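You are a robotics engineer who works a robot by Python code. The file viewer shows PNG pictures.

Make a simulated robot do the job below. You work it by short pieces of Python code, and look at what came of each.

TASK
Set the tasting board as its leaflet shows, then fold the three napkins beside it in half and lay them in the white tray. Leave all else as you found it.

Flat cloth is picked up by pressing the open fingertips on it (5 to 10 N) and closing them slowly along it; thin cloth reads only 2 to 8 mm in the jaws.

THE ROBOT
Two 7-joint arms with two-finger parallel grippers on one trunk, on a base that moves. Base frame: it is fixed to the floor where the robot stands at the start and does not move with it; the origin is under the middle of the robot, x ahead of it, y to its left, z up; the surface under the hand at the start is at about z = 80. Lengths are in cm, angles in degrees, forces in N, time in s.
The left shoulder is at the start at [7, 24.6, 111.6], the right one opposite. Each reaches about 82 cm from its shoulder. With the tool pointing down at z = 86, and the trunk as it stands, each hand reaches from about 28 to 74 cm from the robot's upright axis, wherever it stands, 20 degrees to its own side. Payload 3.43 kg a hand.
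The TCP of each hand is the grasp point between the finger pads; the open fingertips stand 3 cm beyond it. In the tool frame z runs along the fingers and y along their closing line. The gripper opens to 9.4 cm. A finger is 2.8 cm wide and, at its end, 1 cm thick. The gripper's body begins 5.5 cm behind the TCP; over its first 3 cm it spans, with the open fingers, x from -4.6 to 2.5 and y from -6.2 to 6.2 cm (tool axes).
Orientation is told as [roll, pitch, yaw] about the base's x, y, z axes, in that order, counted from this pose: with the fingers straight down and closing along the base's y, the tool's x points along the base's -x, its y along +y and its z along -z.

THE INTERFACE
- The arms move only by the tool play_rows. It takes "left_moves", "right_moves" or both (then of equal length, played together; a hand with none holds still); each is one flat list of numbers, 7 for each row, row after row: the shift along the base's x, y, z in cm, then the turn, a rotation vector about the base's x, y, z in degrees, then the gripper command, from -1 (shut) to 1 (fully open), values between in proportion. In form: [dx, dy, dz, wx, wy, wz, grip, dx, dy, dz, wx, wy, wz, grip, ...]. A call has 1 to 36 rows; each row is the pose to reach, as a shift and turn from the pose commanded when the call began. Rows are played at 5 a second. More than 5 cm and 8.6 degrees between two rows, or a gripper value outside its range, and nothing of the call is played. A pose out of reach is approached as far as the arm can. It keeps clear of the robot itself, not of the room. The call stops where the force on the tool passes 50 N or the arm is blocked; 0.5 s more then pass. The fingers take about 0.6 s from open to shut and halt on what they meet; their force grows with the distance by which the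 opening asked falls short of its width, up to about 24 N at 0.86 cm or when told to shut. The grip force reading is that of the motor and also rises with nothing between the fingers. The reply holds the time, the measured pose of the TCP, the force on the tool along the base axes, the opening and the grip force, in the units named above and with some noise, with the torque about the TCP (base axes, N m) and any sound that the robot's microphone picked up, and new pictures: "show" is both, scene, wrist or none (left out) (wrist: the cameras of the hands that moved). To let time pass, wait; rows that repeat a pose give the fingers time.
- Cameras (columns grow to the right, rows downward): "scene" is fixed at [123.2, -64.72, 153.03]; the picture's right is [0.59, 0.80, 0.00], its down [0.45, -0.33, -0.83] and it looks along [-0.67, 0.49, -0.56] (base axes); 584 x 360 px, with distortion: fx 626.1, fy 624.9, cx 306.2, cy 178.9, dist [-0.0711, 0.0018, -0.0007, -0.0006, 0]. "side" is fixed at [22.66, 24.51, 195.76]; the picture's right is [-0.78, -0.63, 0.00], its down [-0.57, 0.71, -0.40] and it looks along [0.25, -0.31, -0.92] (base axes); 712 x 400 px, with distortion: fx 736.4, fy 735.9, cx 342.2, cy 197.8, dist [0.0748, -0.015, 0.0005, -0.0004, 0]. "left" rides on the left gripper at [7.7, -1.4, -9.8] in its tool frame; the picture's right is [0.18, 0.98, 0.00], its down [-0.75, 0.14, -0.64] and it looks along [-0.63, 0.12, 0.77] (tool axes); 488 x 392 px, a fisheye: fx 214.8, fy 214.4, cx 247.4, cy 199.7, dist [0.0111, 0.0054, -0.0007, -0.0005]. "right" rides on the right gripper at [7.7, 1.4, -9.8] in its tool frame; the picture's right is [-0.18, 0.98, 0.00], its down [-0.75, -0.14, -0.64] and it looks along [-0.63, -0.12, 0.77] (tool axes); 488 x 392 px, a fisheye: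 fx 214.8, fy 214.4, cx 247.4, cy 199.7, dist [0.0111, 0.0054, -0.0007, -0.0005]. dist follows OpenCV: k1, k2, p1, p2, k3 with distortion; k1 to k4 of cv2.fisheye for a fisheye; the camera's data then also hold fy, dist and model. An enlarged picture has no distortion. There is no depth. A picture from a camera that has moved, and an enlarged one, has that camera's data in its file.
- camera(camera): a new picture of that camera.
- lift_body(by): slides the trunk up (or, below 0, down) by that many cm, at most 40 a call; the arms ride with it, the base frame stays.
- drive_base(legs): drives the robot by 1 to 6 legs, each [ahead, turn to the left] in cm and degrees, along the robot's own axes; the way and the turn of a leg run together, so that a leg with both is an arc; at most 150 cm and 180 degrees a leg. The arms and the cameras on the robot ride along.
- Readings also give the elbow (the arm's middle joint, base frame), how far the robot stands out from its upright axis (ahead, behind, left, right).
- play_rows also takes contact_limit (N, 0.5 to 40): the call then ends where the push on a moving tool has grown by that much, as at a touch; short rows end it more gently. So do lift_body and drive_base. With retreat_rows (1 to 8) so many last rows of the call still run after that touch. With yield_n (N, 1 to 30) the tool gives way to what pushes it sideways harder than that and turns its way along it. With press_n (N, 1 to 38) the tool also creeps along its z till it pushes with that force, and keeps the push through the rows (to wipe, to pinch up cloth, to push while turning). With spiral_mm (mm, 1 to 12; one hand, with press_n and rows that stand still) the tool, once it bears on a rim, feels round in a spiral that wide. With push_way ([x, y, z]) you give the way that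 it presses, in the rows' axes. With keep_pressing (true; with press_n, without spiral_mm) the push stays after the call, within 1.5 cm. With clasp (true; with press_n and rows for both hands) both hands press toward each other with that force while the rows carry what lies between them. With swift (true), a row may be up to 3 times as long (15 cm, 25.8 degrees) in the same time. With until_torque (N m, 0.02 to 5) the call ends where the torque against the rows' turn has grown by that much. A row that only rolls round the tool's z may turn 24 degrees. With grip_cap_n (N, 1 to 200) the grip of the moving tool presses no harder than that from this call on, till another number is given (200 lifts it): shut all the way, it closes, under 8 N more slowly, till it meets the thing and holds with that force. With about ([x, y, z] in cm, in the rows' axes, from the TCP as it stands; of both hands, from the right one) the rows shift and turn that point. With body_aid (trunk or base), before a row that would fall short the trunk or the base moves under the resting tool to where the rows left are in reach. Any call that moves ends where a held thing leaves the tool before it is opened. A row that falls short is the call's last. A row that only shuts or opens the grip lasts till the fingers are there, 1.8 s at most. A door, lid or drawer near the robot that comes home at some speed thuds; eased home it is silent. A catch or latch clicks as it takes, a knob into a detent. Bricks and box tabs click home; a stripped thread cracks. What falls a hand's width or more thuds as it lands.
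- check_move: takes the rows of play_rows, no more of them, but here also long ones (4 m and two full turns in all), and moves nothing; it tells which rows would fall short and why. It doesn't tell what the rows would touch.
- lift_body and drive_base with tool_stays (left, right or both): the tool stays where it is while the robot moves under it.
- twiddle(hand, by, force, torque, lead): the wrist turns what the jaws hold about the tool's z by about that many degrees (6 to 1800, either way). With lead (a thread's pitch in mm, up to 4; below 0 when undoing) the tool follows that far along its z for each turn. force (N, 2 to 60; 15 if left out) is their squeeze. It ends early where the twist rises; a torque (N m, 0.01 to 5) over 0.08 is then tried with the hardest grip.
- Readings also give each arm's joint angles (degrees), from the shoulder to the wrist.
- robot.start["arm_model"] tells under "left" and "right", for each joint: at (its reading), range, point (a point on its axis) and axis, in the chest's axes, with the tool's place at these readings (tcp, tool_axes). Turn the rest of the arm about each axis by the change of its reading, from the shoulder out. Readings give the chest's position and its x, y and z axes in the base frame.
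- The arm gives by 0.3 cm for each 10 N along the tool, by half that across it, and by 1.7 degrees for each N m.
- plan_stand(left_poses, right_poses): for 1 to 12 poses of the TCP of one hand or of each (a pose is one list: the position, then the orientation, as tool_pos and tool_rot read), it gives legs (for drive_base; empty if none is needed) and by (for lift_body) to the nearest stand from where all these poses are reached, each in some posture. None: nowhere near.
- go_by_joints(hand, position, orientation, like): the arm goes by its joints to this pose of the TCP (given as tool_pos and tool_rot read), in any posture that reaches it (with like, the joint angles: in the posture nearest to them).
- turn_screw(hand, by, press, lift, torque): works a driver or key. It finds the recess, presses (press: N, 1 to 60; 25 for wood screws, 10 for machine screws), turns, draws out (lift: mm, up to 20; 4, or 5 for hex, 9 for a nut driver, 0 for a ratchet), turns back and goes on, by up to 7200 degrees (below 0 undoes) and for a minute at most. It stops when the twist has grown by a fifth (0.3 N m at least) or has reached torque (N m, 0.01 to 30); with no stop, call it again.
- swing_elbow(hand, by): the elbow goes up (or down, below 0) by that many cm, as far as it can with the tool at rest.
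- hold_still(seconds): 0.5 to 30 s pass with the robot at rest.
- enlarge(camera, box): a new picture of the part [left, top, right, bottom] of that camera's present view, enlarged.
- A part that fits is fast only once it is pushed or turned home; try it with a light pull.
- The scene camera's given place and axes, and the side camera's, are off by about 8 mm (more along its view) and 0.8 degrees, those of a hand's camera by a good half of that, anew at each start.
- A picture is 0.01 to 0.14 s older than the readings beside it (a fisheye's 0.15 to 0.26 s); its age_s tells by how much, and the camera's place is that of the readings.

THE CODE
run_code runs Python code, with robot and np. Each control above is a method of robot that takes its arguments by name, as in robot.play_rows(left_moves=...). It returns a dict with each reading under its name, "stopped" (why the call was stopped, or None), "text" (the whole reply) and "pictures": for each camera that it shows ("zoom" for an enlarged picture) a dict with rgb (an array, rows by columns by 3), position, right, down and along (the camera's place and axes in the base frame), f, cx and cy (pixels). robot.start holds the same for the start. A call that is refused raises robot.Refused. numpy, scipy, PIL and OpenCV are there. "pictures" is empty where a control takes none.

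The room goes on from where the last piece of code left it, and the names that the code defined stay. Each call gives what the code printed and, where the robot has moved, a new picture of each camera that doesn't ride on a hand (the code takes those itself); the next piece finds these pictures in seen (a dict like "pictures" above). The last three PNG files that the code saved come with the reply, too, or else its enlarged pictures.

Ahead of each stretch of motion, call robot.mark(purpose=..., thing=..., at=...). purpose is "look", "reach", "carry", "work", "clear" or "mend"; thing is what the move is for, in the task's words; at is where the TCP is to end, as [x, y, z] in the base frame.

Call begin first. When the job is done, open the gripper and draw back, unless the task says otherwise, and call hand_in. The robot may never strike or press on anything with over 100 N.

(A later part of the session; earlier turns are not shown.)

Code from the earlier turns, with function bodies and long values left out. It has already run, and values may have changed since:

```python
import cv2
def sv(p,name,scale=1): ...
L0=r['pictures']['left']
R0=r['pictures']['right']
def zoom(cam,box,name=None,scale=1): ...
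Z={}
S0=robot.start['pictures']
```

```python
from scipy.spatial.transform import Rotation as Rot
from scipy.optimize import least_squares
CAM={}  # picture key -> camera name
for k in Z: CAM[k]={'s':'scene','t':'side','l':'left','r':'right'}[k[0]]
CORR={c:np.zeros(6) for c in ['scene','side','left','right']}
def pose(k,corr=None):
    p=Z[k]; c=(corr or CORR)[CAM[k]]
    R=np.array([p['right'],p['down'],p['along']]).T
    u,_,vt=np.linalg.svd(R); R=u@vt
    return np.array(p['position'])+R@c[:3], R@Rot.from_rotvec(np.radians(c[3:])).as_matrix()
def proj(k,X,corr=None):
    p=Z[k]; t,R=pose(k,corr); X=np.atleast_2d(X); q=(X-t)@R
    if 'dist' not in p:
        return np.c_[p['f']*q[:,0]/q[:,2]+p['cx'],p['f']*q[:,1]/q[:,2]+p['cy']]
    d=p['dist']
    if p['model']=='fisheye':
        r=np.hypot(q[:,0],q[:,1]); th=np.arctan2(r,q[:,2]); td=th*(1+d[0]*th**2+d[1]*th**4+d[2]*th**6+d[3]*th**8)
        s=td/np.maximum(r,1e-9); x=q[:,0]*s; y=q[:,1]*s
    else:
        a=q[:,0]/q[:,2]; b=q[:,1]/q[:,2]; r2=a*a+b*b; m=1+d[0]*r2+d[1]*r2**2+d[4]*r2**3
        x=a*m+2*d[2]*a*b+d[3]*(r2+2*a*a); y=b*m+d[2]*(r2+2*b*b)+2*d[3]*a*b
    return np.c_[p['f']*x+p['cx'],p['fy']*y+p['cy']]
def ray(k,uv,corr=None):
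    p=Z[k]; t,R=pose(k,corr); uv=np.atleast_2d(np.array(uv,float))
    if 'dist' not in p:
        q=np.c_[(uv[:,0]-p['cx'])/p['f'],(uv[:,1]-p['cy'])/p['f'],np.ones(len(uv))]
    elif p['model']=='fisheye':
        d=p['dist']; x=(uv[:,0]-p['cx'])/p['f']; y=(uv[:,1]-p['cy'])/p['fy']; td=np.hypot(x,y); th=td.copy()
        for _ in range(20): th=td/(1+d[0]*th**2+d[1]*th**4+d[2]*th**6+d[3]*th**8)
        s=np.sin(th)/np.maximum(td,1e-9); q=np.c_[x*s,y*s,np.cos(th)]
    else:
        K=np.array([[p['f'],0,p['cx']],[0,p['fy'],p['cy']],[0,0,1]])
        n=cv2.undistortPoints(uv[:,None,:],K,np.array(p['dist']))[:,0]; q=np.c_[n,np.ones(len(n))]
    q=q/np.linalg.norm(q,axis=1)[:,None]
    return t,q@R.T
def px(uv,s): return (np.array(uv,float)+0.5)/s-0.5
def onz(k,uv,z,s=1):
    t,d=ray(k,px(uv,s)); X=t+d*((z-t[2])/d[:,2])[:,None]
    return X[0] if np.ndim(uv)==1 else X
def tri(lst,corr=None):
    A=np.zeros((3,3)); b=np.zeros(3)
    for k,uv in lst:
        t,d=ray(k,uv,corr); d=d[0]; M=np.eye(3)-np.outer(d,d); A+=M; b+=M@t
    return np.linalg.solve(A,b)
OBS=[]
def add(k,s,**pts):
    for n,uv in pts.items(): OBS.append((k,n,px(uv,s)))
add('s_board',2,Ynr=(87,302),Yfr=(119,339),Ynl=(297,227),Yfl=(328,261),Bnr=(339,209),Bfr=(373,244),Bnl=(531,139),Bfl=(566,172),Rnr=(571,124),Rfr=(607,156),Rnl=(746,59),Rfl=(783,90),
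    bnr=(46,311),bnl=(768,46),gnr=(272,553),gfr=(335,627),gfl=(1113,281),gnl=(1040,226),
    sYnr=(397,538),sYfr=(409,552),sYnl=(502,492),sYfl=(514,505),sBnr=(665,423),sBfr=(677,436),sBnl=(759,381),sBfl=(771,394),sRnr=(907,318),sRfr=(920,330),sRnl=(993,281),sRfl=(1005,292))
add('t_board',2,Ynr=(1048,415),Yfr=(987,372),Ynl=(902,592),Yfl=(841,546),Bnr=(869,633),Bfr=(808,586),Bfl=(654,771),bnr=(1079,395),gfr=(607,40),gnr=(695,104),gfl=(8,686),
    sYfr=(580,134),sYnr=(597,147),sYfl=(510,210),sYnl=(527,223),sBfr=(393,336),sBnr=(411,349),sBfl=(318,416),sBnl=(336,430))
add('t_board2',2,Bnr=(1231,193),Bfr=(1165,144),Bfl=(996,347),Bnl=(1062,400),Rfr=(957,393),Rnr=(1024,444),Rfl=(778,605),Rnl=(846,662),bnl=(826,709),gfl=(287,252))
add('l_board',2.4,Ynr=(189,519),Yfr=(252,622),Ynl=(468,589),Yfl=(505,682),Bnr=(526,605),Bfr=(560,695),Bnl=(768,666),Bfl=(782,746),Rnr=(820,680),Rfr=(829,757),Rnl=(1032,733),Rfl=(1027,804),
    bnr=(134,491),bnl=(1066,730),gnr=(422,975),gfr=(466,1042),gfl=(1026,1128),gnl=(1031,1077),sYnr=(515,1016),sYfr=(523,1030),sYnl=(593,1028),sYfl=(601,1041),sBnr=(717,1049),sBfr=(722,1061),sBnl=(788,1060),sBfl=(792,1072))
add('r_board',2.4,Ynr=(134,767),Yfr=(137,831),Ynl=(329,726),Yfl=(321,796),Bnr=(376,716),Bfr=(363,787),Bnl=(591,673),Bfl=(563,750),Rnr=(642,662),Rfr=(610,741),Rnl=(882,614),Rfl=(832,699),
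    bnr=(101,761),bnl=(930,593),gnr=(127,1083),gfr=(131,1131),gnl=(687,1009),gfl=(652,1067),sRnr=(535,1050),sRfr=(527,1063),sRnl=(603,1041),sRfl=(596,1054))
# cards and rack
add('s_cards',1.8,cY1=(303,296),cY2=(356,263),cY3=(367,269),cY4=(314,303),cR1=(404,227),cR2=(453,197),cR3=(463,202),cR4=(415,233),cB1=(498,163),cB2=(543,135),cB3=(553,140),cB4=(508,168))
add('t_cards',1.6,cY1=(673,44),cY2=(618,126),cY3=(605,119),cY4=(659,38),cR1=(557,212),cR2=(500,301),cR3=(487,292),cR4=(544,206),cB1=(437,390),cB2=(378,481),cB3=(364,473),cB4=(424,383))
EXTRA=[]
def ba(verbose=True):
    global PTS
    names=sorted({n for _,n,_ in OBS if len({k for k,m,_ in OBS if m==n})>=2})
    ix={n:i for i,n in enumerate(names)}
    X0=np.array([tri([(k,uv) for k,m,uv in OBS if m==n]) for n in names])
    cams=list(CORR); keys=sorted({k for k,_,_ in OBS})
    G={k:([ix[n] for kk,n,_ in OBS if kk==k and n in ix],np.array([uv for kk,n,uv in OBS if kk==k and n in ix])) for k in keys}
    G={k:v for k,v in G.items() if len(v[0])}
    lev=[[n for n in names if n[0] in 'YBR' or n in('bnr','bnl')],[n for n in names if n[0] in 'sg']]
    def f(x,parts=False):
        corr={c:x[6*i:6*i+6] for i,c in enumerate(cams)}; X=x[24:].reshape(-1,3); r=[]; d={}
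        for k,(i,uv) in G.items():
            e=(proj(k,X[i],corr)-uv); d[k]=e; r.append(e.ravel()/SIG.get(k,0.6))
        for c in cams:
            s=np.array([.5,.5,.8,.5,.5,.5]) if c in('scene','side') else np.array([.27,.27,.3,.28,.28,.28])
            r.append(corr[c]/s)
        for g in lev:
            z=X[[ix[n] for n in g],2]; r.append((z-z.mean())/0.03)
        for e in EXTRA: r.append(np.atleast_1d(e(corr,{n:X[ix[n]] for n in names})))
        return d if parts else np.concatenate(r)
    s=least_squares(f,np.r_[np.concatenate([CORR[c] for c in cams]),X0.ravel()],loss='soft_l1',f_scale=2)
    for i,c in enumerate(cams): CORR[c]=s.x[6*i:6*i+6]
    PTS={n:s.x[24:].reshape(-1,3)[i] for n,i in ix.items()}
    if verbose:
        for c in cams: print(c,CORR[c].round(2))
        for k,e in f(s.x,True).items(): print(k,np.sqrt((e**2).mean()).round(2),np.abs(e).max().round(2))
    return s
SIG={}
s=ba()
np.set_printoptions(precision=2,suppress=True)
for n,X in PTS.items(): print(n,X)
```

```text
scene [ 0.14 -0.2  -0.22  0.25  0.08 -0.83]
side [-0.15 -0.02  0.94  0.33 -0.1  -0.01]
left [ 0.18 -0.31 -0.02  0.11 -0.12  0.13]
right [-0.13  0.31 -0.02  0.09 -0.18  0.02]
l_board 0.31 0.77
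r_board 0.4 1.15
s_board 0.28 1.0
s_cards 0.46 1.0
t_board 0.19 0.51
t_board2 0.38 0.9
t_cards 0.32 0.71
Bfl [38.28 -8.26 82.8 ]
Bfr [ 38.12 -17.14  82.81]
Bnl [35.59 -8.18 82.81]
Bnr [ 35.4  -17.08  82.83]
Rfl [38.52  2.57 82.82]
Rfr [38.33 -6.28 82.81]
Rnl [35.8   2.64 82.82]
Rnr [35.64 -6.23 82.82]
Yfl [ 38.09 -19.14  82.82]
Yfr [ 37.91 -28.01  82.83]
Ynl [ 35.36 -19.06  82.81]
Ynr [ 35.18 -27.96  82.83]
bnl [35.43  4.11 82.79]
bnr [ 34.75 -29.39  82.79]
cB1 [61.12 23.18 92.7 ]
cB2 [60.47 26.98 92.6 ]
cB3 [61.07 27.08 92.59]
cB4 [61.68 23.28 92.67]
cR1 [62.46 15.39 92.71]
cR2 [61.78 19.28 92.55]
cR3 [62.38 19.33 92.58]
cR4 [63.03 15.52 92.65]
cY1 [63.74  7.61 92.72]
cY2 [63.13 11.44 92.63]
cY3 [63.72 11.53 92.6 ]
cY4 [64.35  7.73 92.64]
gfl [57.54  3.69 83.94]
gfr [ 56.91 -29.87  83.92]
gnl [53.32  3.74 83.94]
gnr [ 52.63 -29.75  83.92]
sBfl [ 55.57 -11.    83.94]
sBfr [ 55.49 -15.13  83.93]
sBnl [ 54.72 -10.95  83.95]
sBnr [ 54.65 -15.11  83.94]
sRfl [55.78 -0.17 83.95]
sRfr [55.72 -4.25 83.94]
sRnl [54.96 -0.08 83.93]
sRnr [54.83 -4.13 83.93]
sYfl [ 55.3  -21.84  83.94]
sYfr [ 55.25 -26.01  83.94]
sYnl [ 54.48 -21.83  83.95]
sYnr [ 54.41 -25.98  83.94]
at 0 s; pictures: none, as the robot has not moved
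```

```python
def tp(*a): return tri([(k,px(uv,s)) for k,uv,s in a])
print('wells')
for n,uv in dict(cY=(266,345),cB=(515,250),cR=(743,160),jY=(370,457),jB=(626,352),jR=(858,255)).items(): print(n,onz('s_board',uv,82.81,2))
for n,uv in dict(cY=(842,406),cB=(658,622),jY=(676,283),jB=(490,492)).items(): print(n,onz('t_board',uv,82.81,2))
print('rims')
print('redcup',tp(('s_cards',(184,85),1.8),('l_cups',(671,468),2.4)))
print('bluecup',tp(('s_cards',(349,60),1.8),('l_cups',(849,595),2.4)))
print('yjar',tp(('s_cards',(230,263),1.8),('l_cups',(312,704),2.4)))
print('rjar',tp(('s_cards',(582,187),1.8),('l_cups',(652,839),2.4)))
print('bjar',tp(('s_cards',(818,184),1.8),('l_cups',(746,940),2.4)))
print('ycup',tp(('s_cards',(757,456),1.8),('t_cards',(211,160),1.6)))
print('lid1 knob',tp(('s_cards',(71,196),1.8),('l_cups',(399,423),2.4)))
print('lid2 knob',tp(('s_board',(767,571),2),('t_board',(271,229),2)))
print('lid3 knob',tp(('s_board',(986,484),2),('t_board',(95,383),2)))
print('board bottom',onz('s_board',(341,700),80,2), PTS['gfr'])
def ortho(k,xr,yr,z,res=20):
    xs=np.arange(xr[1],xr[0],-1/res); ys=np.arange(yr[1],yr[0],-1/res)
    X,Y=np.meshgrid(xs,ys,indexing='ij'); P=np.c_[X.ravel(),Y.ravel(),np.full(X.size,z)]
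    uv=proj(k,P).astype(np.float32).reshape(X.shape+(2,))
    return cv2.remap(Z[k]['rgb'],uv[...,0],uv[...,1],cv2.INTER_CUBIC)
def grid(im,xr,yr,res=20,step=5):
    im=im.copy()
    for x in np.arange(np.ceil(xr[0]/step)*step,xr[1],step):
        v=int(round((xr[1]-x)*res)); ov=im.copy(); cv2.line(ov,(0,v),(im.shape[1],v),(0,255,255),1); im=cv2.addWeighted(ov,.4,im,.6,0); cv2.putText(im,'%g'%x,(2,v-2),0,0.45,(255,0,255),1)
    for y in np.arange(np.ceil(yr[0]/step)*step,yr[1],step):
        u=int(round((yr[1]-y)*res)); ov=im.copy(); cv2.line(ov,(u,0),(u,im.shape[0]),(0,255,255),1); im=cv2.addWeighted(ov,.4,im,.6,0); cv2.putText(im,'%g'%y,(u+2,12),0,0.45,(255,0,255),1)
    return im
def reg(key,p,cam): Z[key]=p; CAM[key]=cam
for c in ['scene','side','left','right']: reg(c+'0',S0[c],c)
xr=(20,105);yr=(-110,60)
sv(grid(ortho('side0',xr,yr,80,8),xr,yr,8,10),'z1.png')
sv(grid(ortho('right0',xr,yr,80,8),xr,yr,8,10),'z2.png')
sv(grid(ortho('scene0',xr,yr,80,8),xr,yr,8,10),'z3.png')
```

```text
wells
cY [ 41.32 -23.71  82.81]
cB [ 41.63 -12.89  82.81]
cR [41.76 -1.96 82.81]
jY [ 49.07 -23.89  82.81]
jB [ 49.35 -13.04  82.81]
jR [49.54 -2.2  82.81]
cY [ 41.26 -23.59  82.81]
cB [ 41.46 -12.72  82.81]
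jY [ 48.97 -23.79  82.81]
jB [ 49.19 -12.9   82.81]
rims
redcup [39.52 24.54 86.39]
bluecup [42.61 33.99 86.35]
yjar [52.12 15.83 85.05]
rjar [57.36 35.77 84.96]
bjar [64.19 46.13 84.96]
ycup [77.61 22.19 86.4 ]
lid1 knob [40.57 15.97 83.04]
lid2 knob [ 62.06 -16.09  82.93]
lid3 knob [63.02 -7.19 83.06]
board bottom [ 56.35 -29.54  80.  ] [ 56.91 -29.87  83.92]
at 0 s; pictures: z1.png, z2.png, z3.png
```

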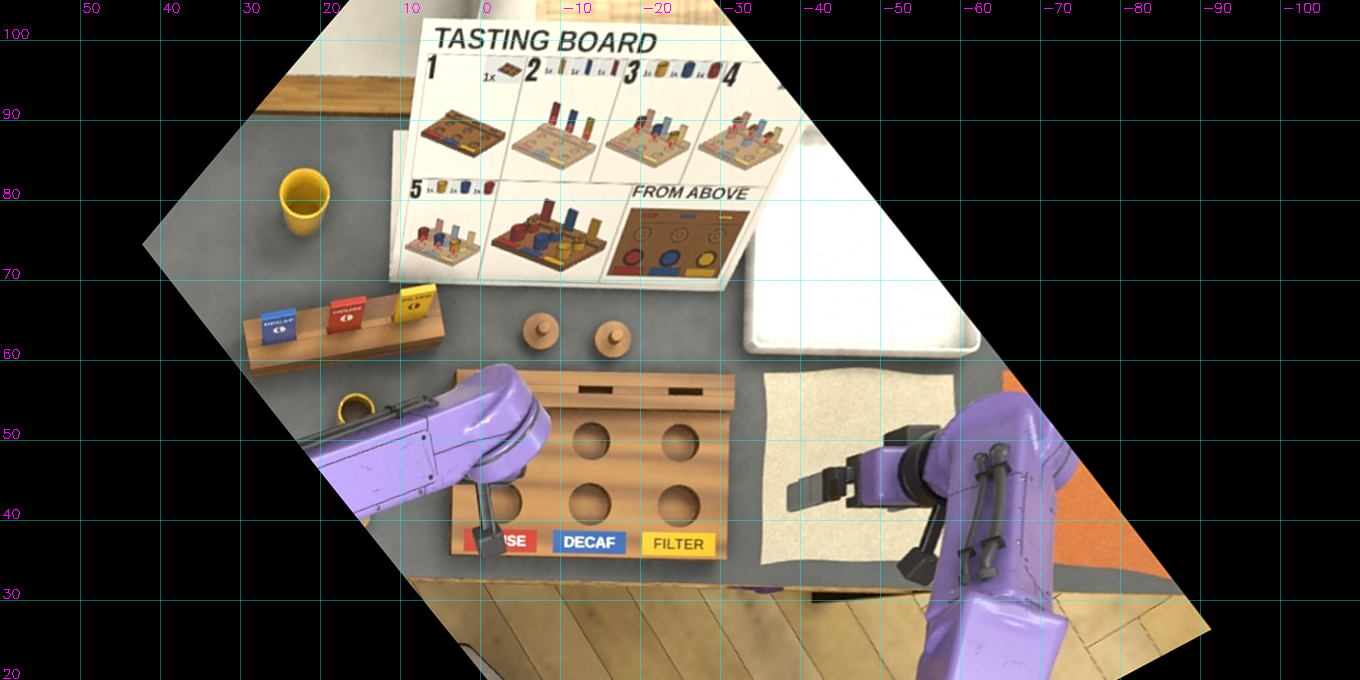

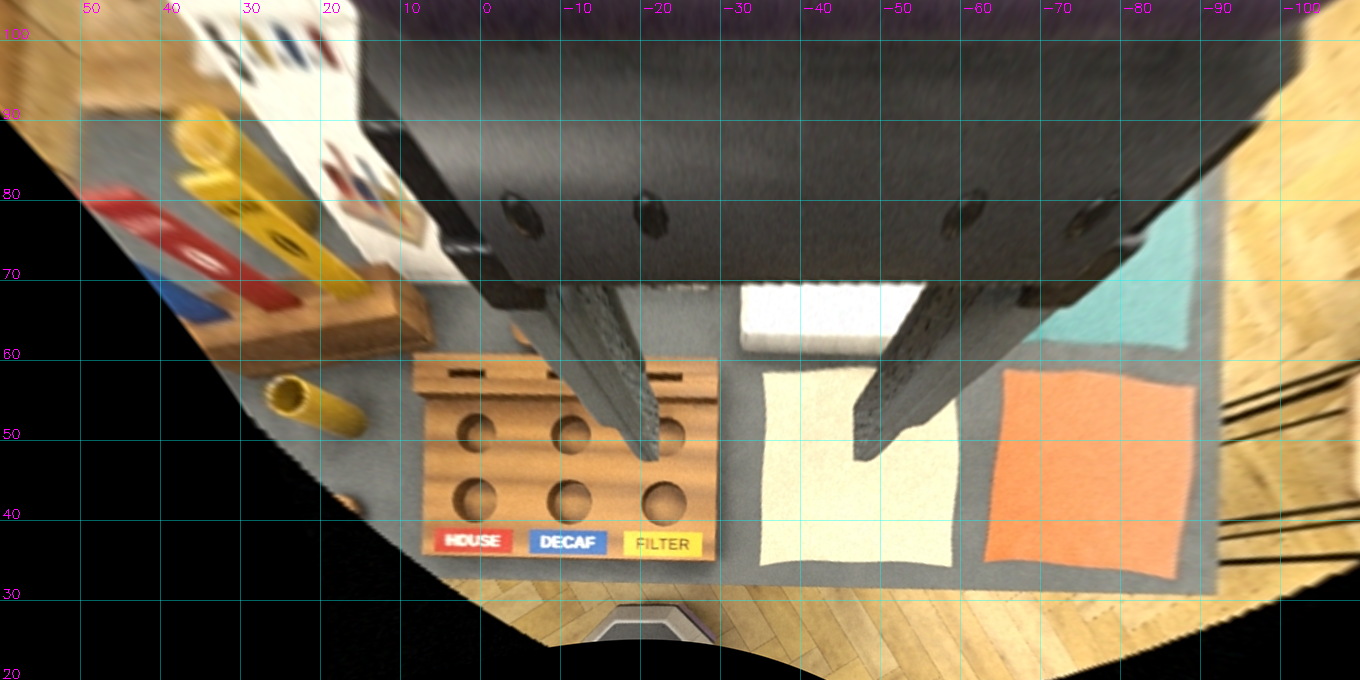

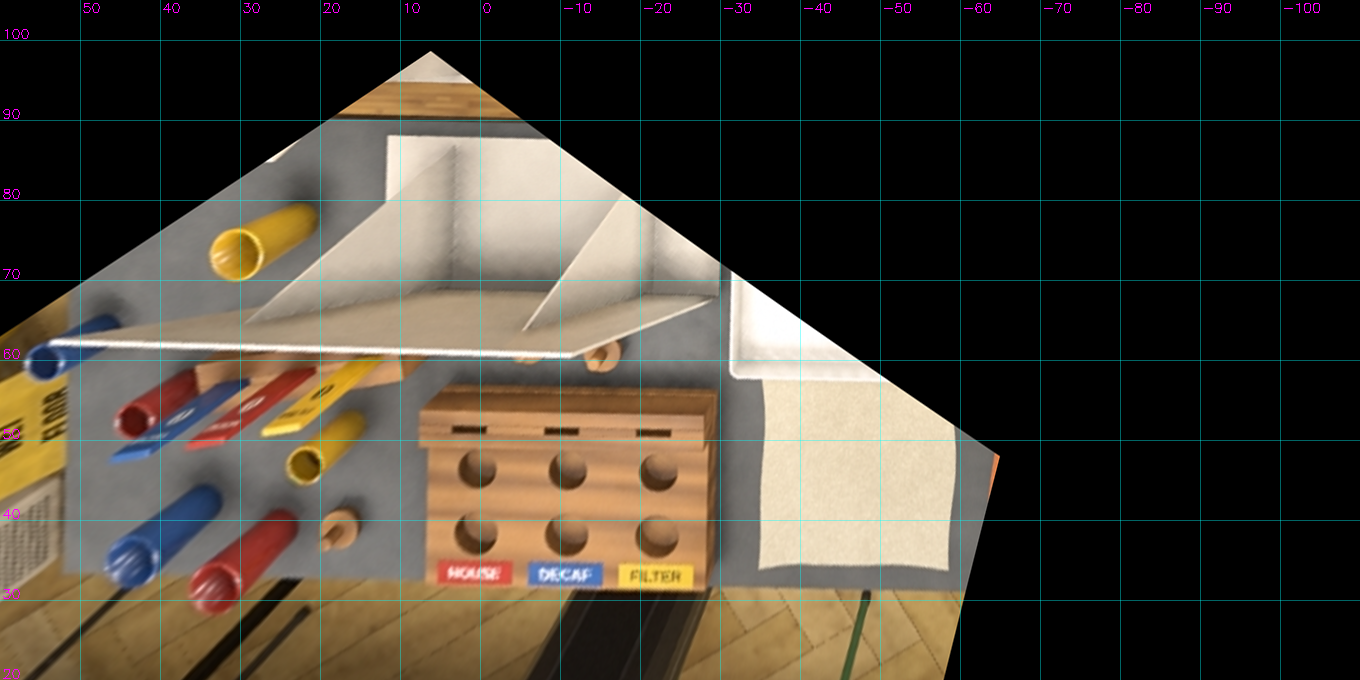

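```python
from scipy.ndimage import map_coordinates, gaussian_filter
def rawproj(cam,X):
    k='_tmp'; reg(k,robot.camera(camera=cam)['pictures'][cam],cam); return proj(k,X)
def look(cam,X,key,half=None,rad=6):
    X=np.array(X,float); P=X+rad*np.array([[a,b,c] for a in(-1,1) for b in(-1,1) for c in(-.5,.5)])
    uv=rawproj(cam,np.vstack([X,P])); h,w=Z['_tmp']['rgb'].shape[:2]
    if half is None: lo=uv.min(0); hi=uv.max(0)
    else: lo=uv[0]-half; hi=uv[0]+half
    box=[float(np.clip(lo[0],0,w-8)),float(np.clip(lo[1],0,h-8)),float(np.clip(hi[0],8,w)),float(np.clip(hi[1],8,h))]
    reg(key,zoom(cam,[int(round(b)) for b in box]),cam); return Z[key]
def circ(c,r,n=72,a0=0,a1=360):
    a=np.radians(np.linspace(a0,a1,n,endpoint=False)); return np.c_[c[0]+r*np.cos(a),c[1]+r*np.sin(a),np.full(n,c[2])]
def edgepts(k,P,T,w=4,sig=0.8):
    im=gaussian_filter(Z[k]['rgb'].astype(float),(sig,sig,0))
    uv=proj(k,P); t=proj(k,P+0.01*T)-uv; t/=np.linalg.norm(t,axis=1)[:,None]; n=np.c_[t[:,1],-t[:,0]]
    s=np.arange(-w,w+.01,0.25); q=uv[:,None,:]+s[None,:,None]*n[:,None,:]
    v=np.stack([map_coordinates(im[...,c],[q[...,1],q[...,0]],order=1,mode='nearest') for c in range(3)],-1)
    g=np.linalg.norm(np.gradient(v,axis=1),axis=2)*4; g=gaussian_filter(g,(0,1.5)); i=g.argmax(1); gm=g.max(1)
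    H,W=im.shape[:2]
    ok=(i>0)&(i<len(s)-1)&(gm>3)&(uv[:,0]>2)&(uv[:,0]<W-3)&(uv[:,1]>2)&(uv[:,1]<H-3)
    return uv+s[i][:,None]*n,n,ok
def fitcirc(keys,c,r,fixz=False,fixr=False,ws=(6,4,3,2),arc=None):
    x=np.r_[c,r].astype(float); x0=x.copy()
    for w in ws:
        E={}
        for k in keys:
            a0,a1=(arc or {}).get(k,(0,360))
            P=circ(x[:3],x[3],72,a0,a1); T=np.c_[-(P[:,1]-x[1]),P[:,0]-x[0],np.zeros(72)]; E[k]=edgepts(k,P,T,w)+(a0,a1)
        def f(y):
            r=[(((proj(k,circ(y[:3],y[3],72,a0,a1))-e)*n).sum(1))[ok] for k,(e,n,ok,a0,a1) in E.items()]
            return np.r_[np.concatenate(r),(y[2]-x0[2])*(1e3 if fixz else 0),(y[3]-x0[3])*(1e3 if fixr else 0)]
        s=least_squares(f,x,loss='cauchy',f_scale=0.7); x=s.x
    return x,np.median(np.abs(s.fun))
def draw(k,curves,scale=2,crop=None,col=(0,255,0)):
    im=cv2.resize(Z[k]['rgb'],None,fx=scale,fy=scale,interpolation=cv2.INTER_CUBIC)
    for P in curves:
        uv=(proj(k,P)+.5)*scale-.5
        for u in uv:
            if np.all(np.abs(u)<1e4): cv2.circle(im,(int(round(u[0]*16)),int(round(u[1]*16))),16,col,-1,cv2.LINE_AA,4)
    return im
def tile(ims,ncol=3,h=400):
    ims=[cv2.resize(i,(int(i.shape[1]*h/i.shape[0]),h),interpolation=cv2.INTER_AREA) for i in ims]
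    rows=[np.hstack(ims[i:i+ncol]) for i in range(0,len(ims),ncol)]; W=max(r.shape[1] for r in rows)
    return np.vstack([np.pad(r,((0,0),(0,W-r.shape[1]),(0,0))) for r in rows])
W={}
for n,c,r,keys in [('cY',(41.3,-23.6),2.65,['s_board','t_board','l_board','r_board']),('cB',(41.5,-12.8),2.65,['s_board','t_board','l_board','r_board']),('cR',(41.7,-1.9),2.65,['s_board','l_board','r_board']),
   ('jY',(49,-23.8),2.35,['s_board','t_board','l_board']),('jB',(49.2,-12.95),2.35,['s_board','t_board','l_board','r_board']),('jR',(49.45,-2.1),2.35,['s_board','r_board'])]:
    W[n],e=fitcirc(keys,(*c,82.81),r,fixz=True,ws=(3,2,2)); print(n,W[n],round(e,2))
O=dict(CR=(39.52,24.54,86.39,3.1),CB=(42.61,33.99,86.35,3.1),CY=(77.61,22.19,86.4,3.1),JY=(52.12,15.83,85.05,2.2),JR=(57.36,35.77,84.96,2.2),JB=(64.19,46.13,84.96,2.2))
ims=[]
for n,o in O.items():
    look('scene',np.array(o[:3])-[0,0,2.5],'s_'+n,half=np.array([48,30]))
    ims.append(draw('s_'+n,[circ(o[:3],o[3],36),circ((o[0],o[1],80),2.4 if n[0]=='C' else 2.1,36)]))
sv(tile(ims,2,460),'z1.png')
sv(draw('t_board',[circ(w[:3],w[3],36) for w in W.values()]),'z2.png')
sv(draw('l_cups',[circ(o[:3],o[3],36) for o in O.values()]+[circ((o[0],o[1],80),2.4 if n[0]=='C' else 2.1,36) for n,o in O.items()],2.4),'z3.png')
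```

```text
cY [ 41.27 -23.63  82.81   2.6 ] 0.25
cB [ 41.49 -12.77  82.81   2.6 ] 0.25
cR [41.7  -1.94 82.81  2.59] 0.25
jY [ 48.97 -23.79  82.81   2.31] 0.25
jB [ 49.18 -12.93  82.81   2.31] 0.25
jR [49.39 -2.1  82.81  2.3 ] 0.25
at 0 s; pictures: z1.png, z2.png, z3.png
```

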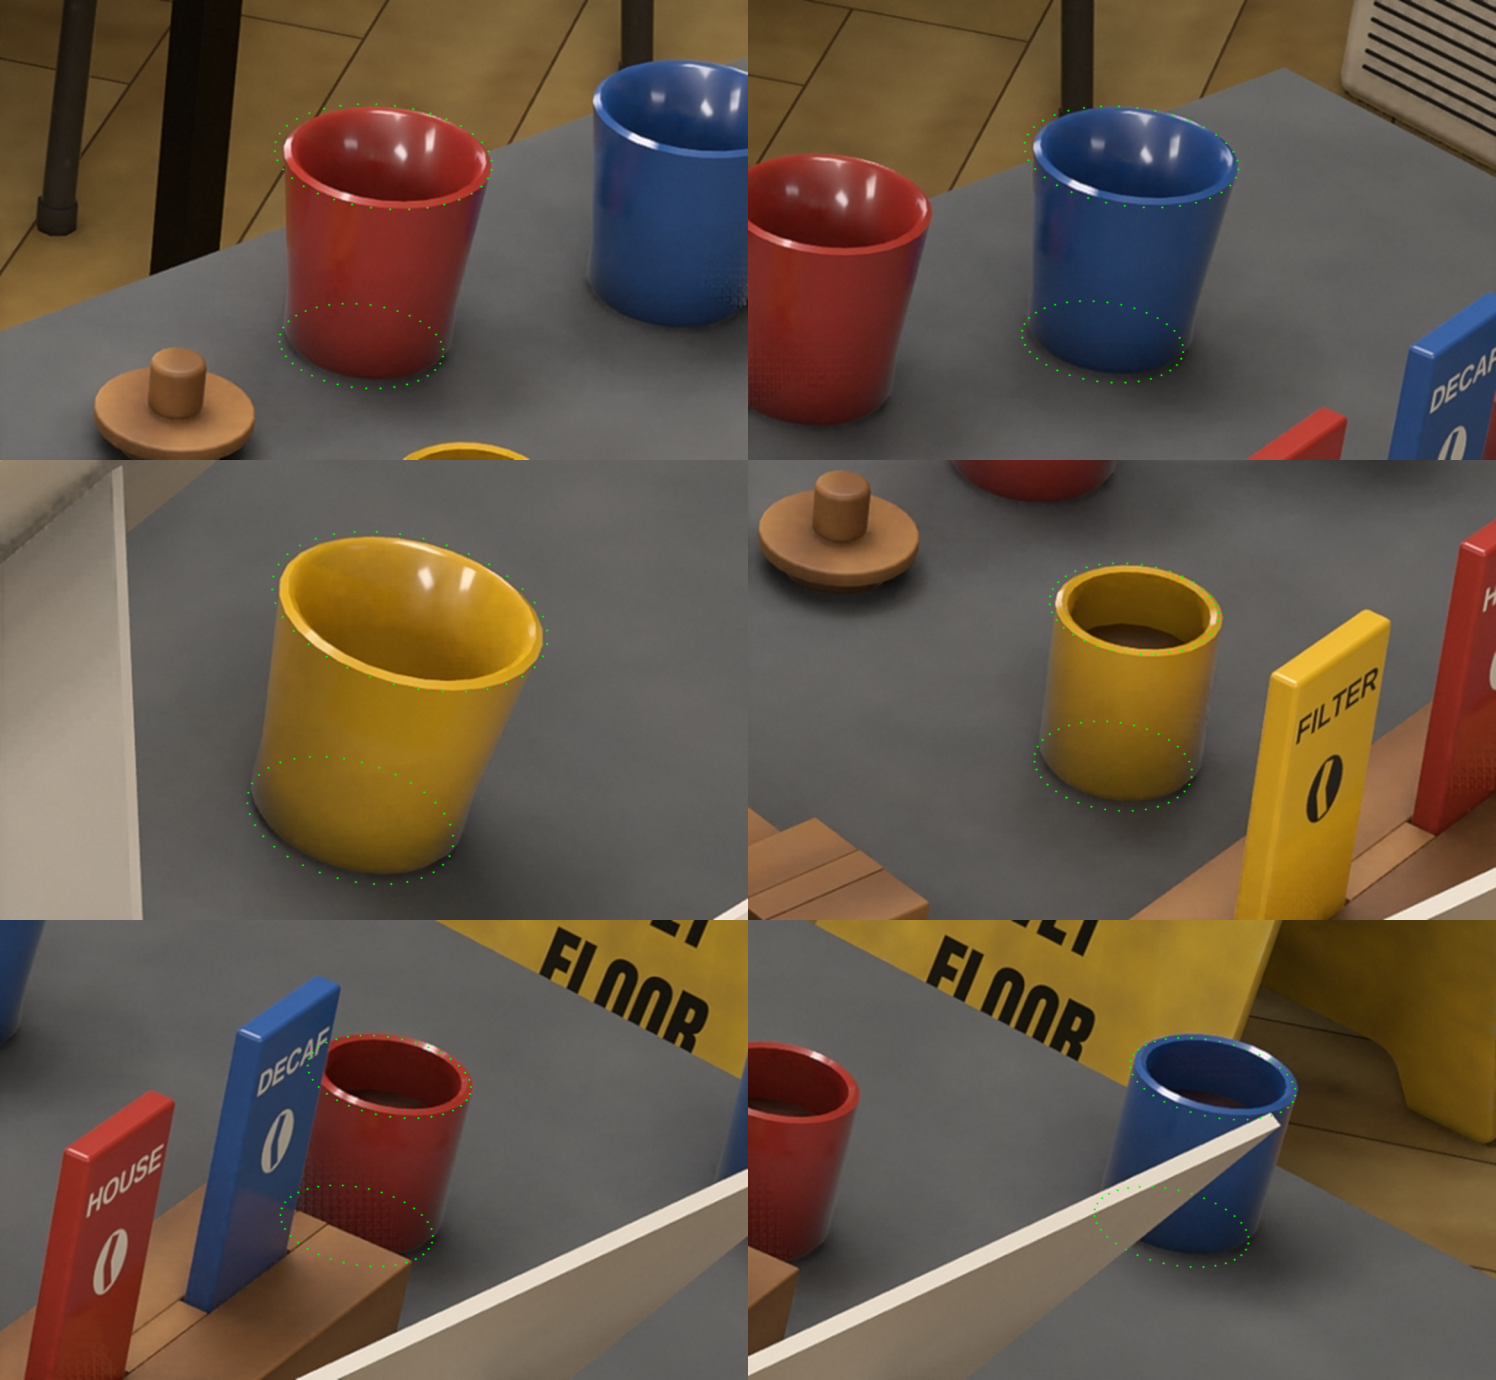

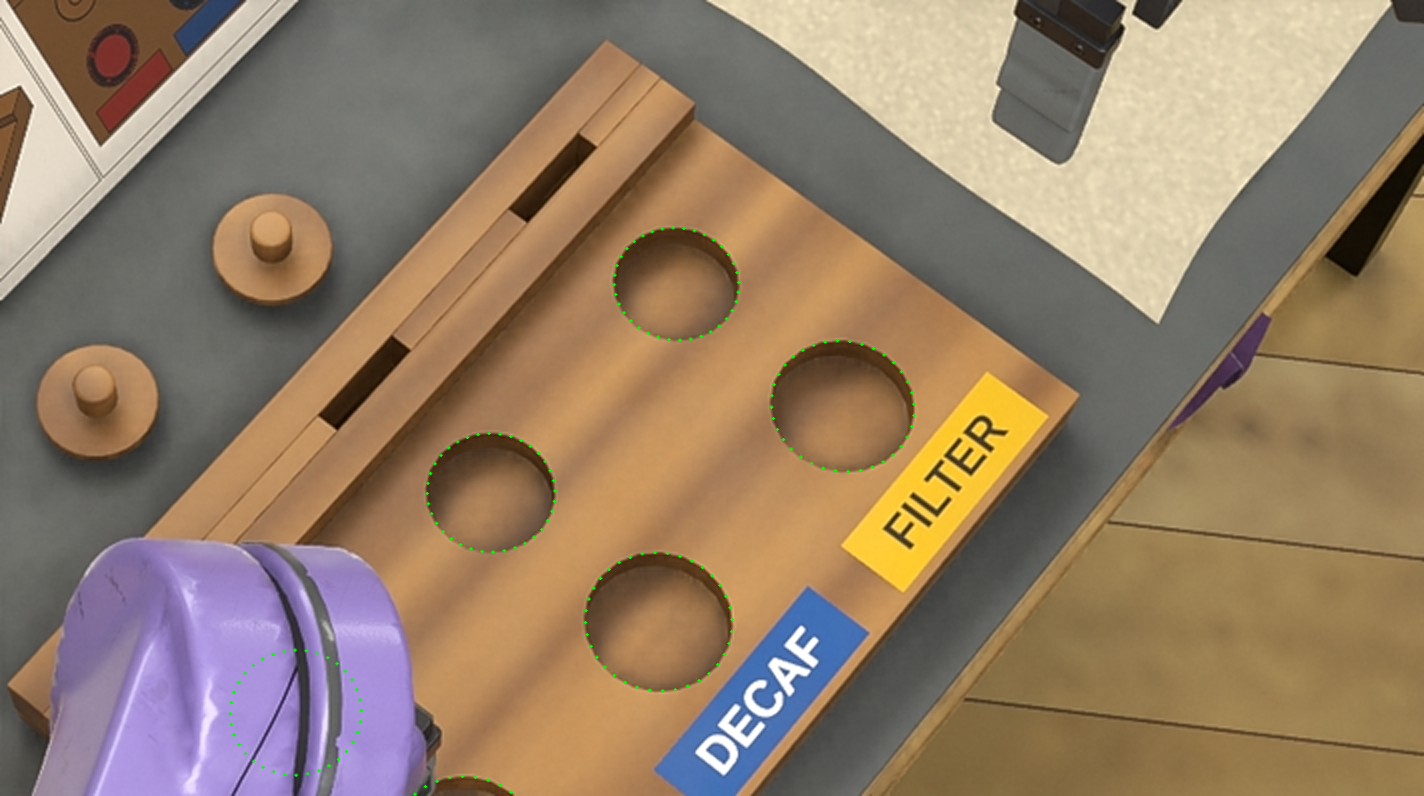

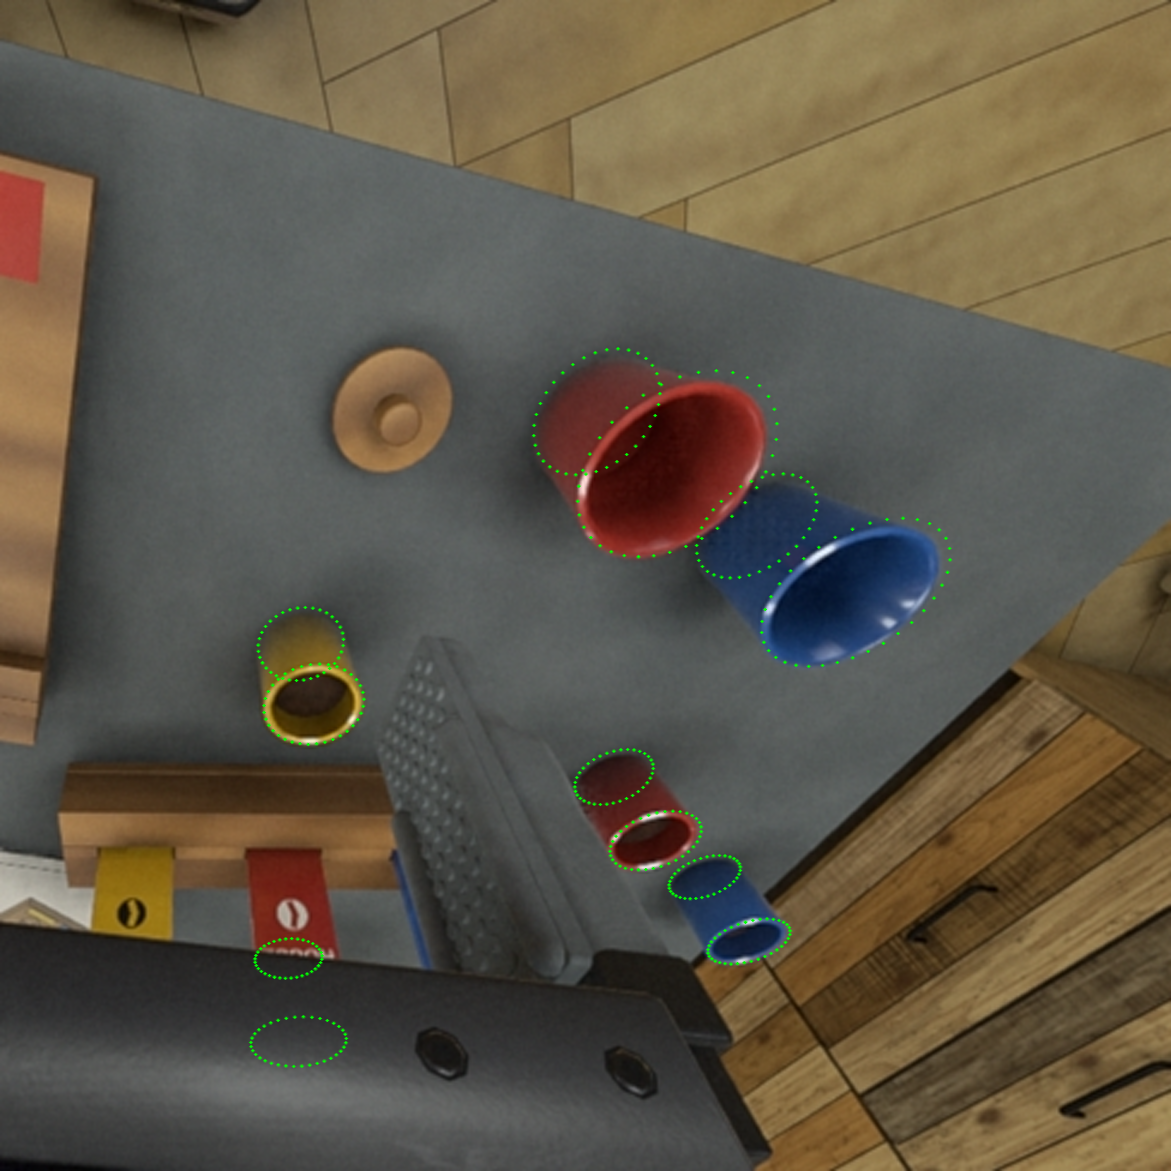

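```python
def toolR(rot): return Rot.from_euler('xyz',rot,degrees=True).as_matrix()@np.diag([-1,1,-1.])
ST=robot.start
def tool(h,st=None):
    st=st or ST; return np.array(st[h+'_tool_pos']),toolR(st[h+'_tool_rot'])
def fingers(h,st=None,w=None):
    st=st or ST; t,R=tool(h,st); w=st[h+'_grip_width'] if w is None else w; C=[]
    for s in(-1,1):
        P=[[x,s*w/2,3] for x in np.linspace(-1.4,1.4,8)]+[[x,s*w/2,z] for x in(-1.4,1.4) for z in np.linspace(-3,3,13)]+[[x,s*(w/2+1),3] for x in np.linspace(-1.4,1.4,4)]
        C.append(t+np.array(P)@R.T)
    return C
ims=[]
for h in['left','right']:
    t,R=tool(h); look('scene',t+[0,0,0.5],'s_f'+h,half=np.array([52,32])); ims.append(draw('s_f'+h,fingers(h)))
t,R=tool('right'); look('side',t,'t_fright',half=np.array([60,34])); ims.append(draw('t_fright',fingers('right')))
sv(tile(ims,2,470),'z1.png')
ims=[]
for h in['left','right']:
    t,R=tool(h)
    for s in(-1,1):
        k=h[0]+'_f%d'%s; look(h,t+R@[0,s*4.7,1],k,half=np.array([42,42])); ims.append(draw(k,fingers(h)))
sv(tile(ims,2,700),'z2.png')
```

```text
at 0 s; pictures: z1.png, z2.png
```

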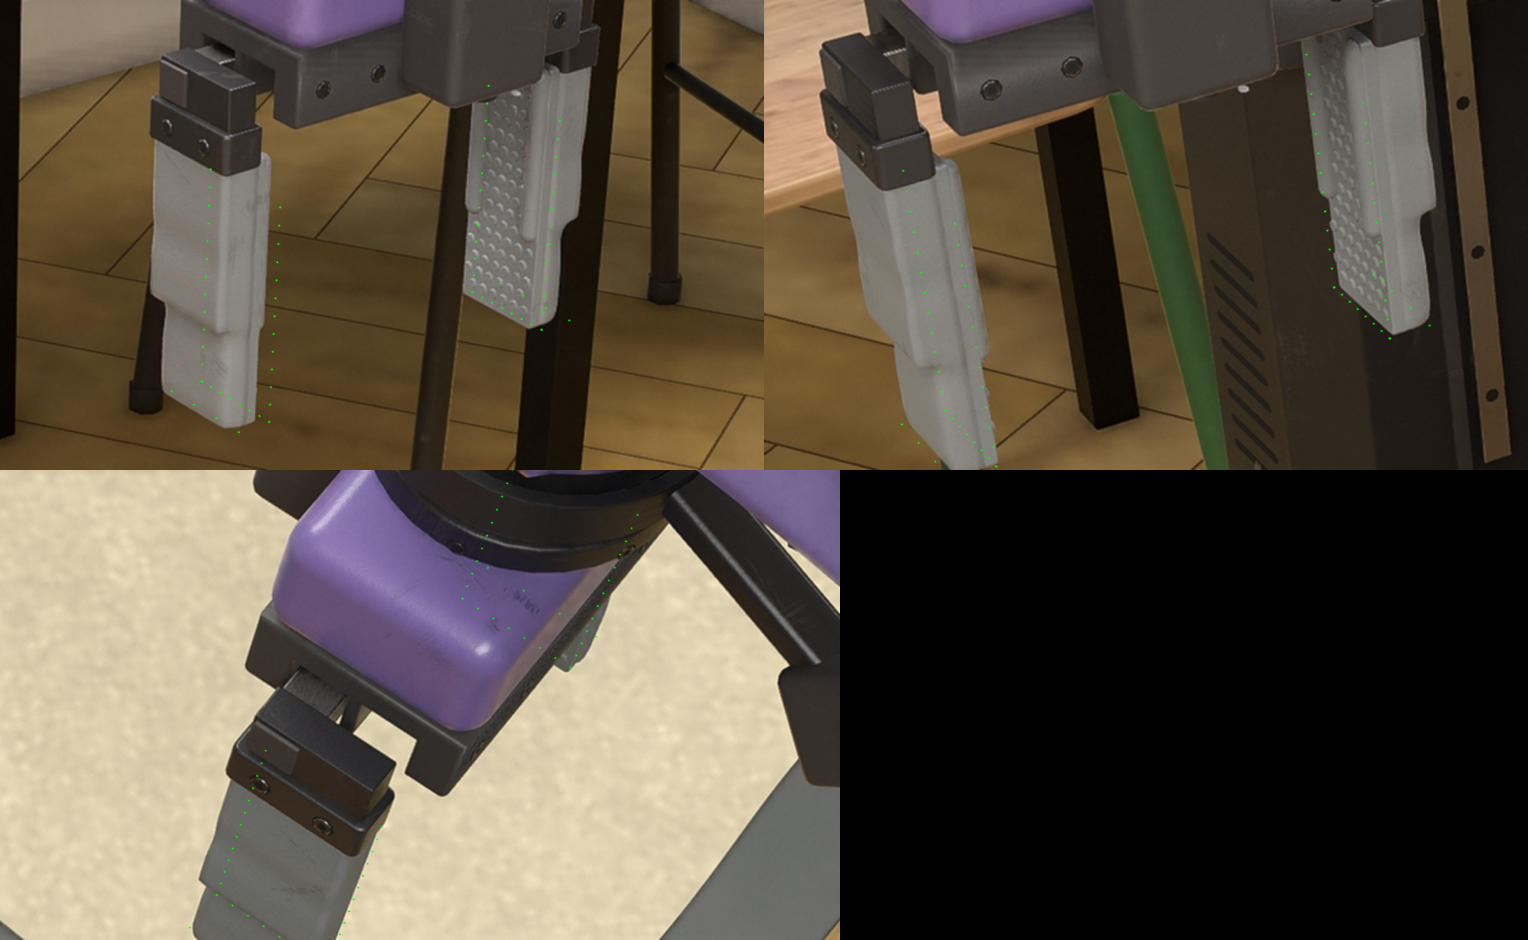

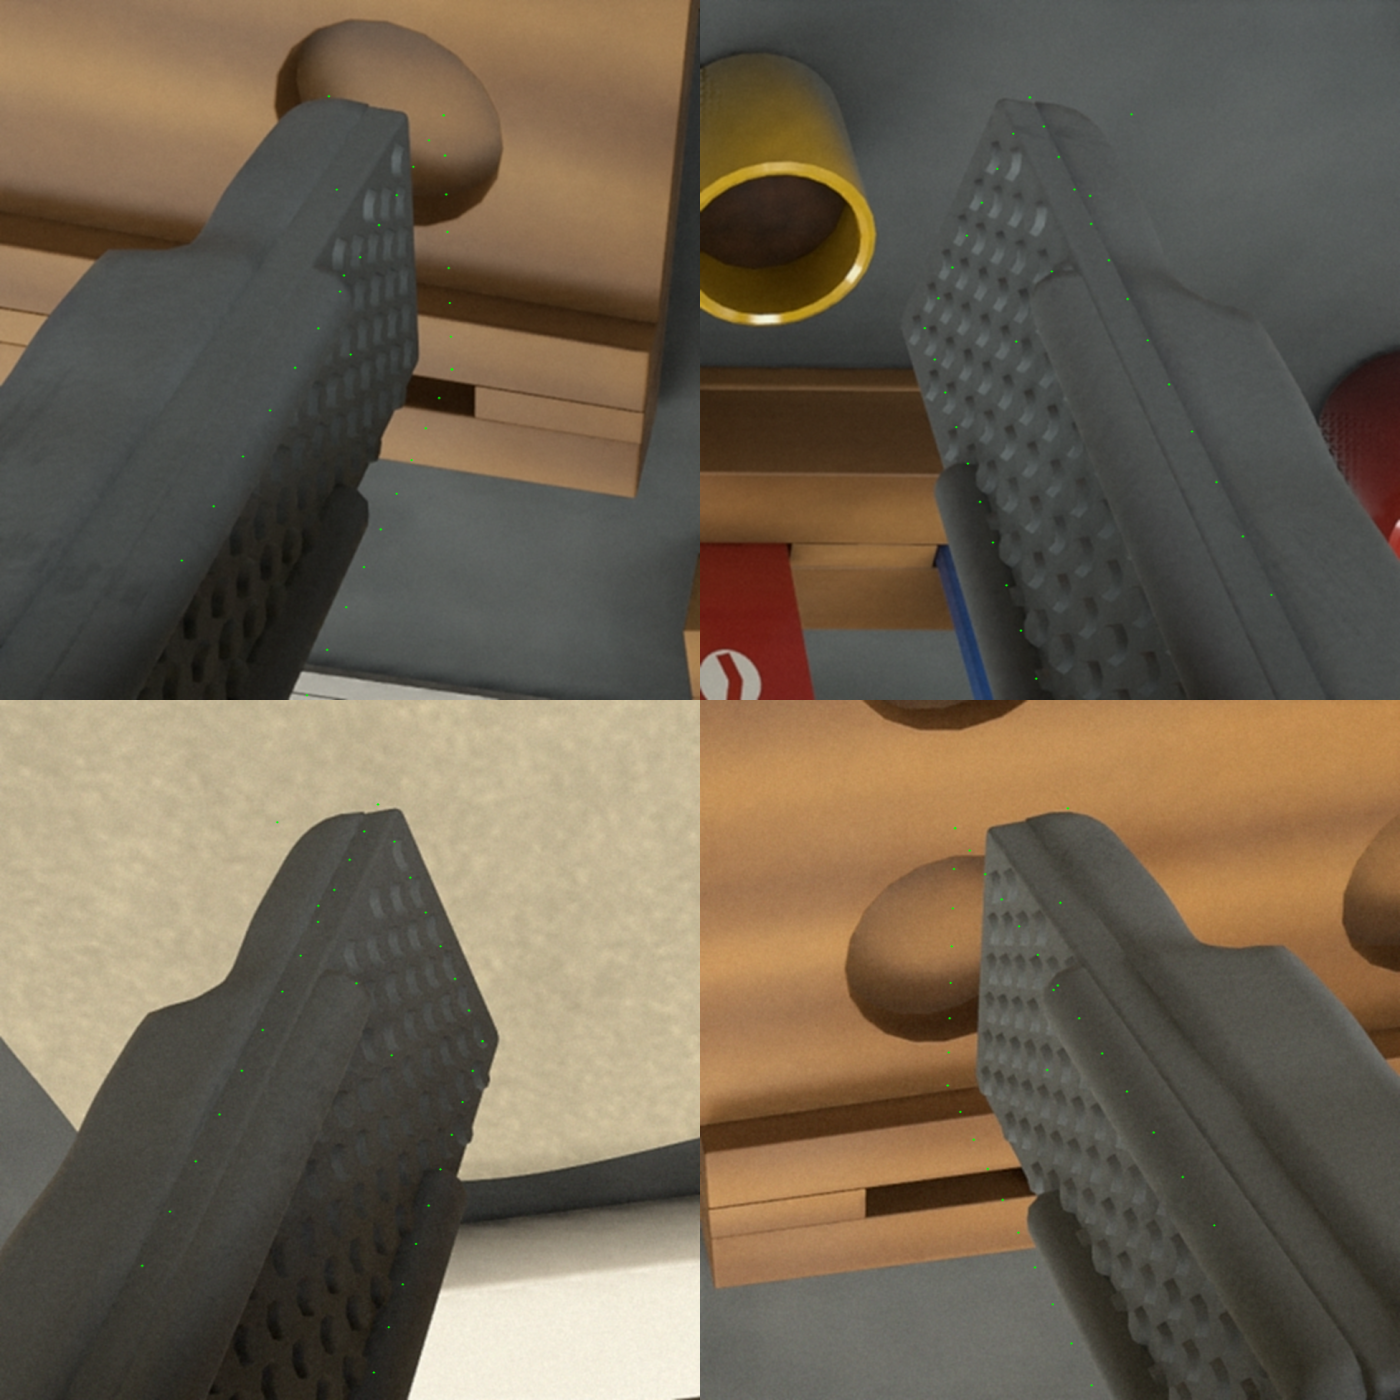

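```python
print(Z['s_fleft']['rgb'].shape,Z['l_f-1']['rgb'].shape)
sc=470/Z['s_fleft']['rgb'].shape[0]; sh=700/488
FO=[]  # (key,(t,R),opening,sx,sy,uv,sigma)
def addf(k,h,sx,sy,uv,s,sig,st=None):
    st=st or ST; FO.append((k,tool(h,st),st[h+'_grip_width'],sx,sy,px(uv,s),sig))
addf('l_f-1','left',1,-1,(406,110),sh,3); addf('l_f-1','left',-1,-1,(419,364),sh,3)
addf('l_f1','left',1,1,(298,99),sh,3); addf('l_f1','left',-1,1,(200,324),sh,3)
addf('r_f-1','right',1,-1,(401,108),sh,3); addf('r_f-1','right',-1,-1,(499,340),sh,3)
addf('r_f1','right',1,1,(288,128),sh,3); addf('r_f1','right',-1,1,(276,381),sh,3)
addf('s_fleft','left',1,1,(463,292),sc,2.5); addf('s_fleft','left',-1,1,(529,329),sc,2.5); addf('s_fleft','left',-1,-1,(255,424),sc,2.5)
addf('s_fright','right',1,1,(572,287),sc,2.5); addf('s_fright','right',-1,1,(629,336),sc,2.5); addf('s_fright','right',-1,-1,(233,464),sc,2.5)
FG=np.array([1.35,0,3.0])
DT={}
def ba(verbose=True):
    global PTS,FG
    names=sorted({n for _,n,_ in OBS if len({k for k,m,_ in OBS if m==n})>=2})
    ix={n:i for i,n in enumerate(names)}
    X0=np.array([PTS[n] if n in PTS else tri([(k,uv) for k,m,uv in OBS if m==n]) for n in names])
    cams=list(CORR); keys=sorted({k for k,_,_ in OBS})
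    G={k:([ix[n] for kk,n,_ in OBS if kk==k and n in ix],np.array([uv for kk,n,uv in OBS if kk==k and n in ix])) for k in keys}
    G={k:v for k,v in G.items() if len(v[0])}
    lev=[[n for n in names if n[0] in 'YBR' or n in('bnr','bnl')],[n for n in names if n[0] in 'sg']]
    def f(x,parts=False):
        corr={c:x[6*i:6*i+6] for i,c in enumerate(cams)}; fg=x[24:27]; X=x[27:].reshape(-1,3); r=[]; d={}
        for k,(i,uv) in G.items():
            e=(proj(k,X[i],corr)-uv); d[k]=e; r.append(e.ravel()/SIG.get(k,0.6))
        for j,(k,(t,R),w,sx,sy,uv,sig) in enumerate(FO):
            e=proj(k,t+R@[sx*fg[0],sy*(w/2+fg[1]),fg[2]],corr)[0]-uv; d['f%d'%j+k]=e; r.append(e/sig)
        r.append((fg-[1.35,0,3.0])/[.08,.05,.05])
        for c in cams:
            s=np.array([.5,.5,.8,.5,.5,.5]) if c in('scene','side') else np.array([.27,.27,.3,.28,.28,.28])
            r.append(corr[c]/s)
        for g in lev:
            z=X[[ix[n] for n in g],2]; r.append((z-z.mean())/0.03)
        for e in EXTRA: r.append(np.atleast_1d(e(corr,{n:X[ix[n]] for n in names})))
        return d if parts else np.concatenate(r)
    s=least_squares(f,np.r_[np.concatenate([CORR[c] for c in cams]),FG,X0.ravel()],loss='soft_l1',f_scale=2)
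    for i,c in enumerate(cams): CORR[c]=s.x[6*i:6*i+6]
    FG=s.x[24:27]
    PTS={n:s.x[27:].reshape(-1,3)[i] for n,i in ix.items()}
    if verbose:
        for c in cams: print(c,CORR[c].round(2))
        print('FG',FG)
        for k,e in f(s.x,True).items(): print(k,np.sqrt((e**2).mean()).round(2),np.abs(e).max().round(2),end=' | ')
        print()
    return s
s=ba()
def grp(p): return np.mean([X for n,X in PTS.items() if n.startswith(p)],0)
for p in['sY','sB','sR','cY','cR','cB']: print(p,grp(p))
for n in['bnr','bnl','gfr','gfl']: print(n,PTS[n])
for z in(80,80.2): print(onz('s_board',(341,700),z,2))
```

```text
(359, 584, 3) (488, 488, 3)
scene [ 0.42 -0.18 -1.42  0.2   0.02 -0.81]
side [-0.31 -0.05 -0.18  0.31 -0.11 -0.03]
left [ 0.5  -0.28 -0.06  0.08 -0.15  0.06]
right [-0.42  0.31 -0.02  0.11  0.02  0.16]
FG [1.38 0.05 3.01]
l_board 0.32 0.78 | r_board 0.44 1.26 | s_board 0.3 1.07 | s_cards 0.46 1.05 | t_board 0.2 0.52 | t_board2 0.37 0.85 | t_cards 0.32 0.74 | f0l_f-1 1.31 1.84 | f1l_f-1 1.02 1.41 | f2l_f1 1.15 1.39 | f3l_f1 0.57 0.62 | f4r_f-1 1.21 1.69 | f5r_f-1 0.06 0.08 | f6r_f1 1.57 2.21 | f7r_f1 0.99 1.39 | f8s_fleft 0.51 0.56 | f9s_fleft 0.88 1.22 | f10s_fleft 1.66 1.67 | f11s_fright 1.96 2.46 | f12s_fright 0.6 0.8 | f13s_fright 1.92 2.59 | 
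sY [ 55.06 -23.95  83.75]
sB [ 55.31 -12.97  83.74]
sR [55.54 -1.97 83.74]
cY [64.03  9.9  92.53]
cR [62.7  17.79 92.5 ]
cB [61.35 25.62 92.51]
bnr [ 34.74 -29.5   82.57]
bnl [35.41  4.36 82.57]
gfr [ 57.13 -29.97  83.73]
gfl [57.77  3.95 83.74]
[ 56.79 -29.75  80.  ]
[ 56.97 -29.85  80.2 ]
at 0 s; pictures: none, as the robot has not moved
```

```python
xr=(-110,110);yr=(-150,110)
def ortho(k,xr,yr,z,res=20):
    xs=np.arange(xr[1],xr[0],-1/res); ys=np.arange(yr[1],yr[0],-1/res)
    X,Y=np.meshgrid(xs,ys,indexing='ij'); P=np.c_[X.ravel(),Y.ravel(),np.full(X.size,z)]
    uv=proj(k,P).astype(np.float32); t,R=pose(k); q=(P-t)@R
    bad=q[:,2]/np.linalg.norm(q,axis=1)<(0.05 if Z[k].get('model')=='fisheye' else 0.75 if 'dist' in Z[k] else 0.05); uv[bad]=-100
    uv=uv.reshape(X.shape+(2,))
    return cv2.remap(Z[k]['rgb'],uv[...,0],uv[...,1],cv2.INTER_CUBIC)
sv(tile([grid(ortho(k,xr,yr,0,3),xr,yr,3,20) for k in['scene0','side0','left0','right0']],2,660),'z1.png')
sv(S0['scene'],'z2.png',2.4)
reg('t_leg',zoom('side',[470,60,712,260],'z3.png',1.6),'side')
```

```text
at 0 s; pictures: z1.png, z2.png, z3.png
```

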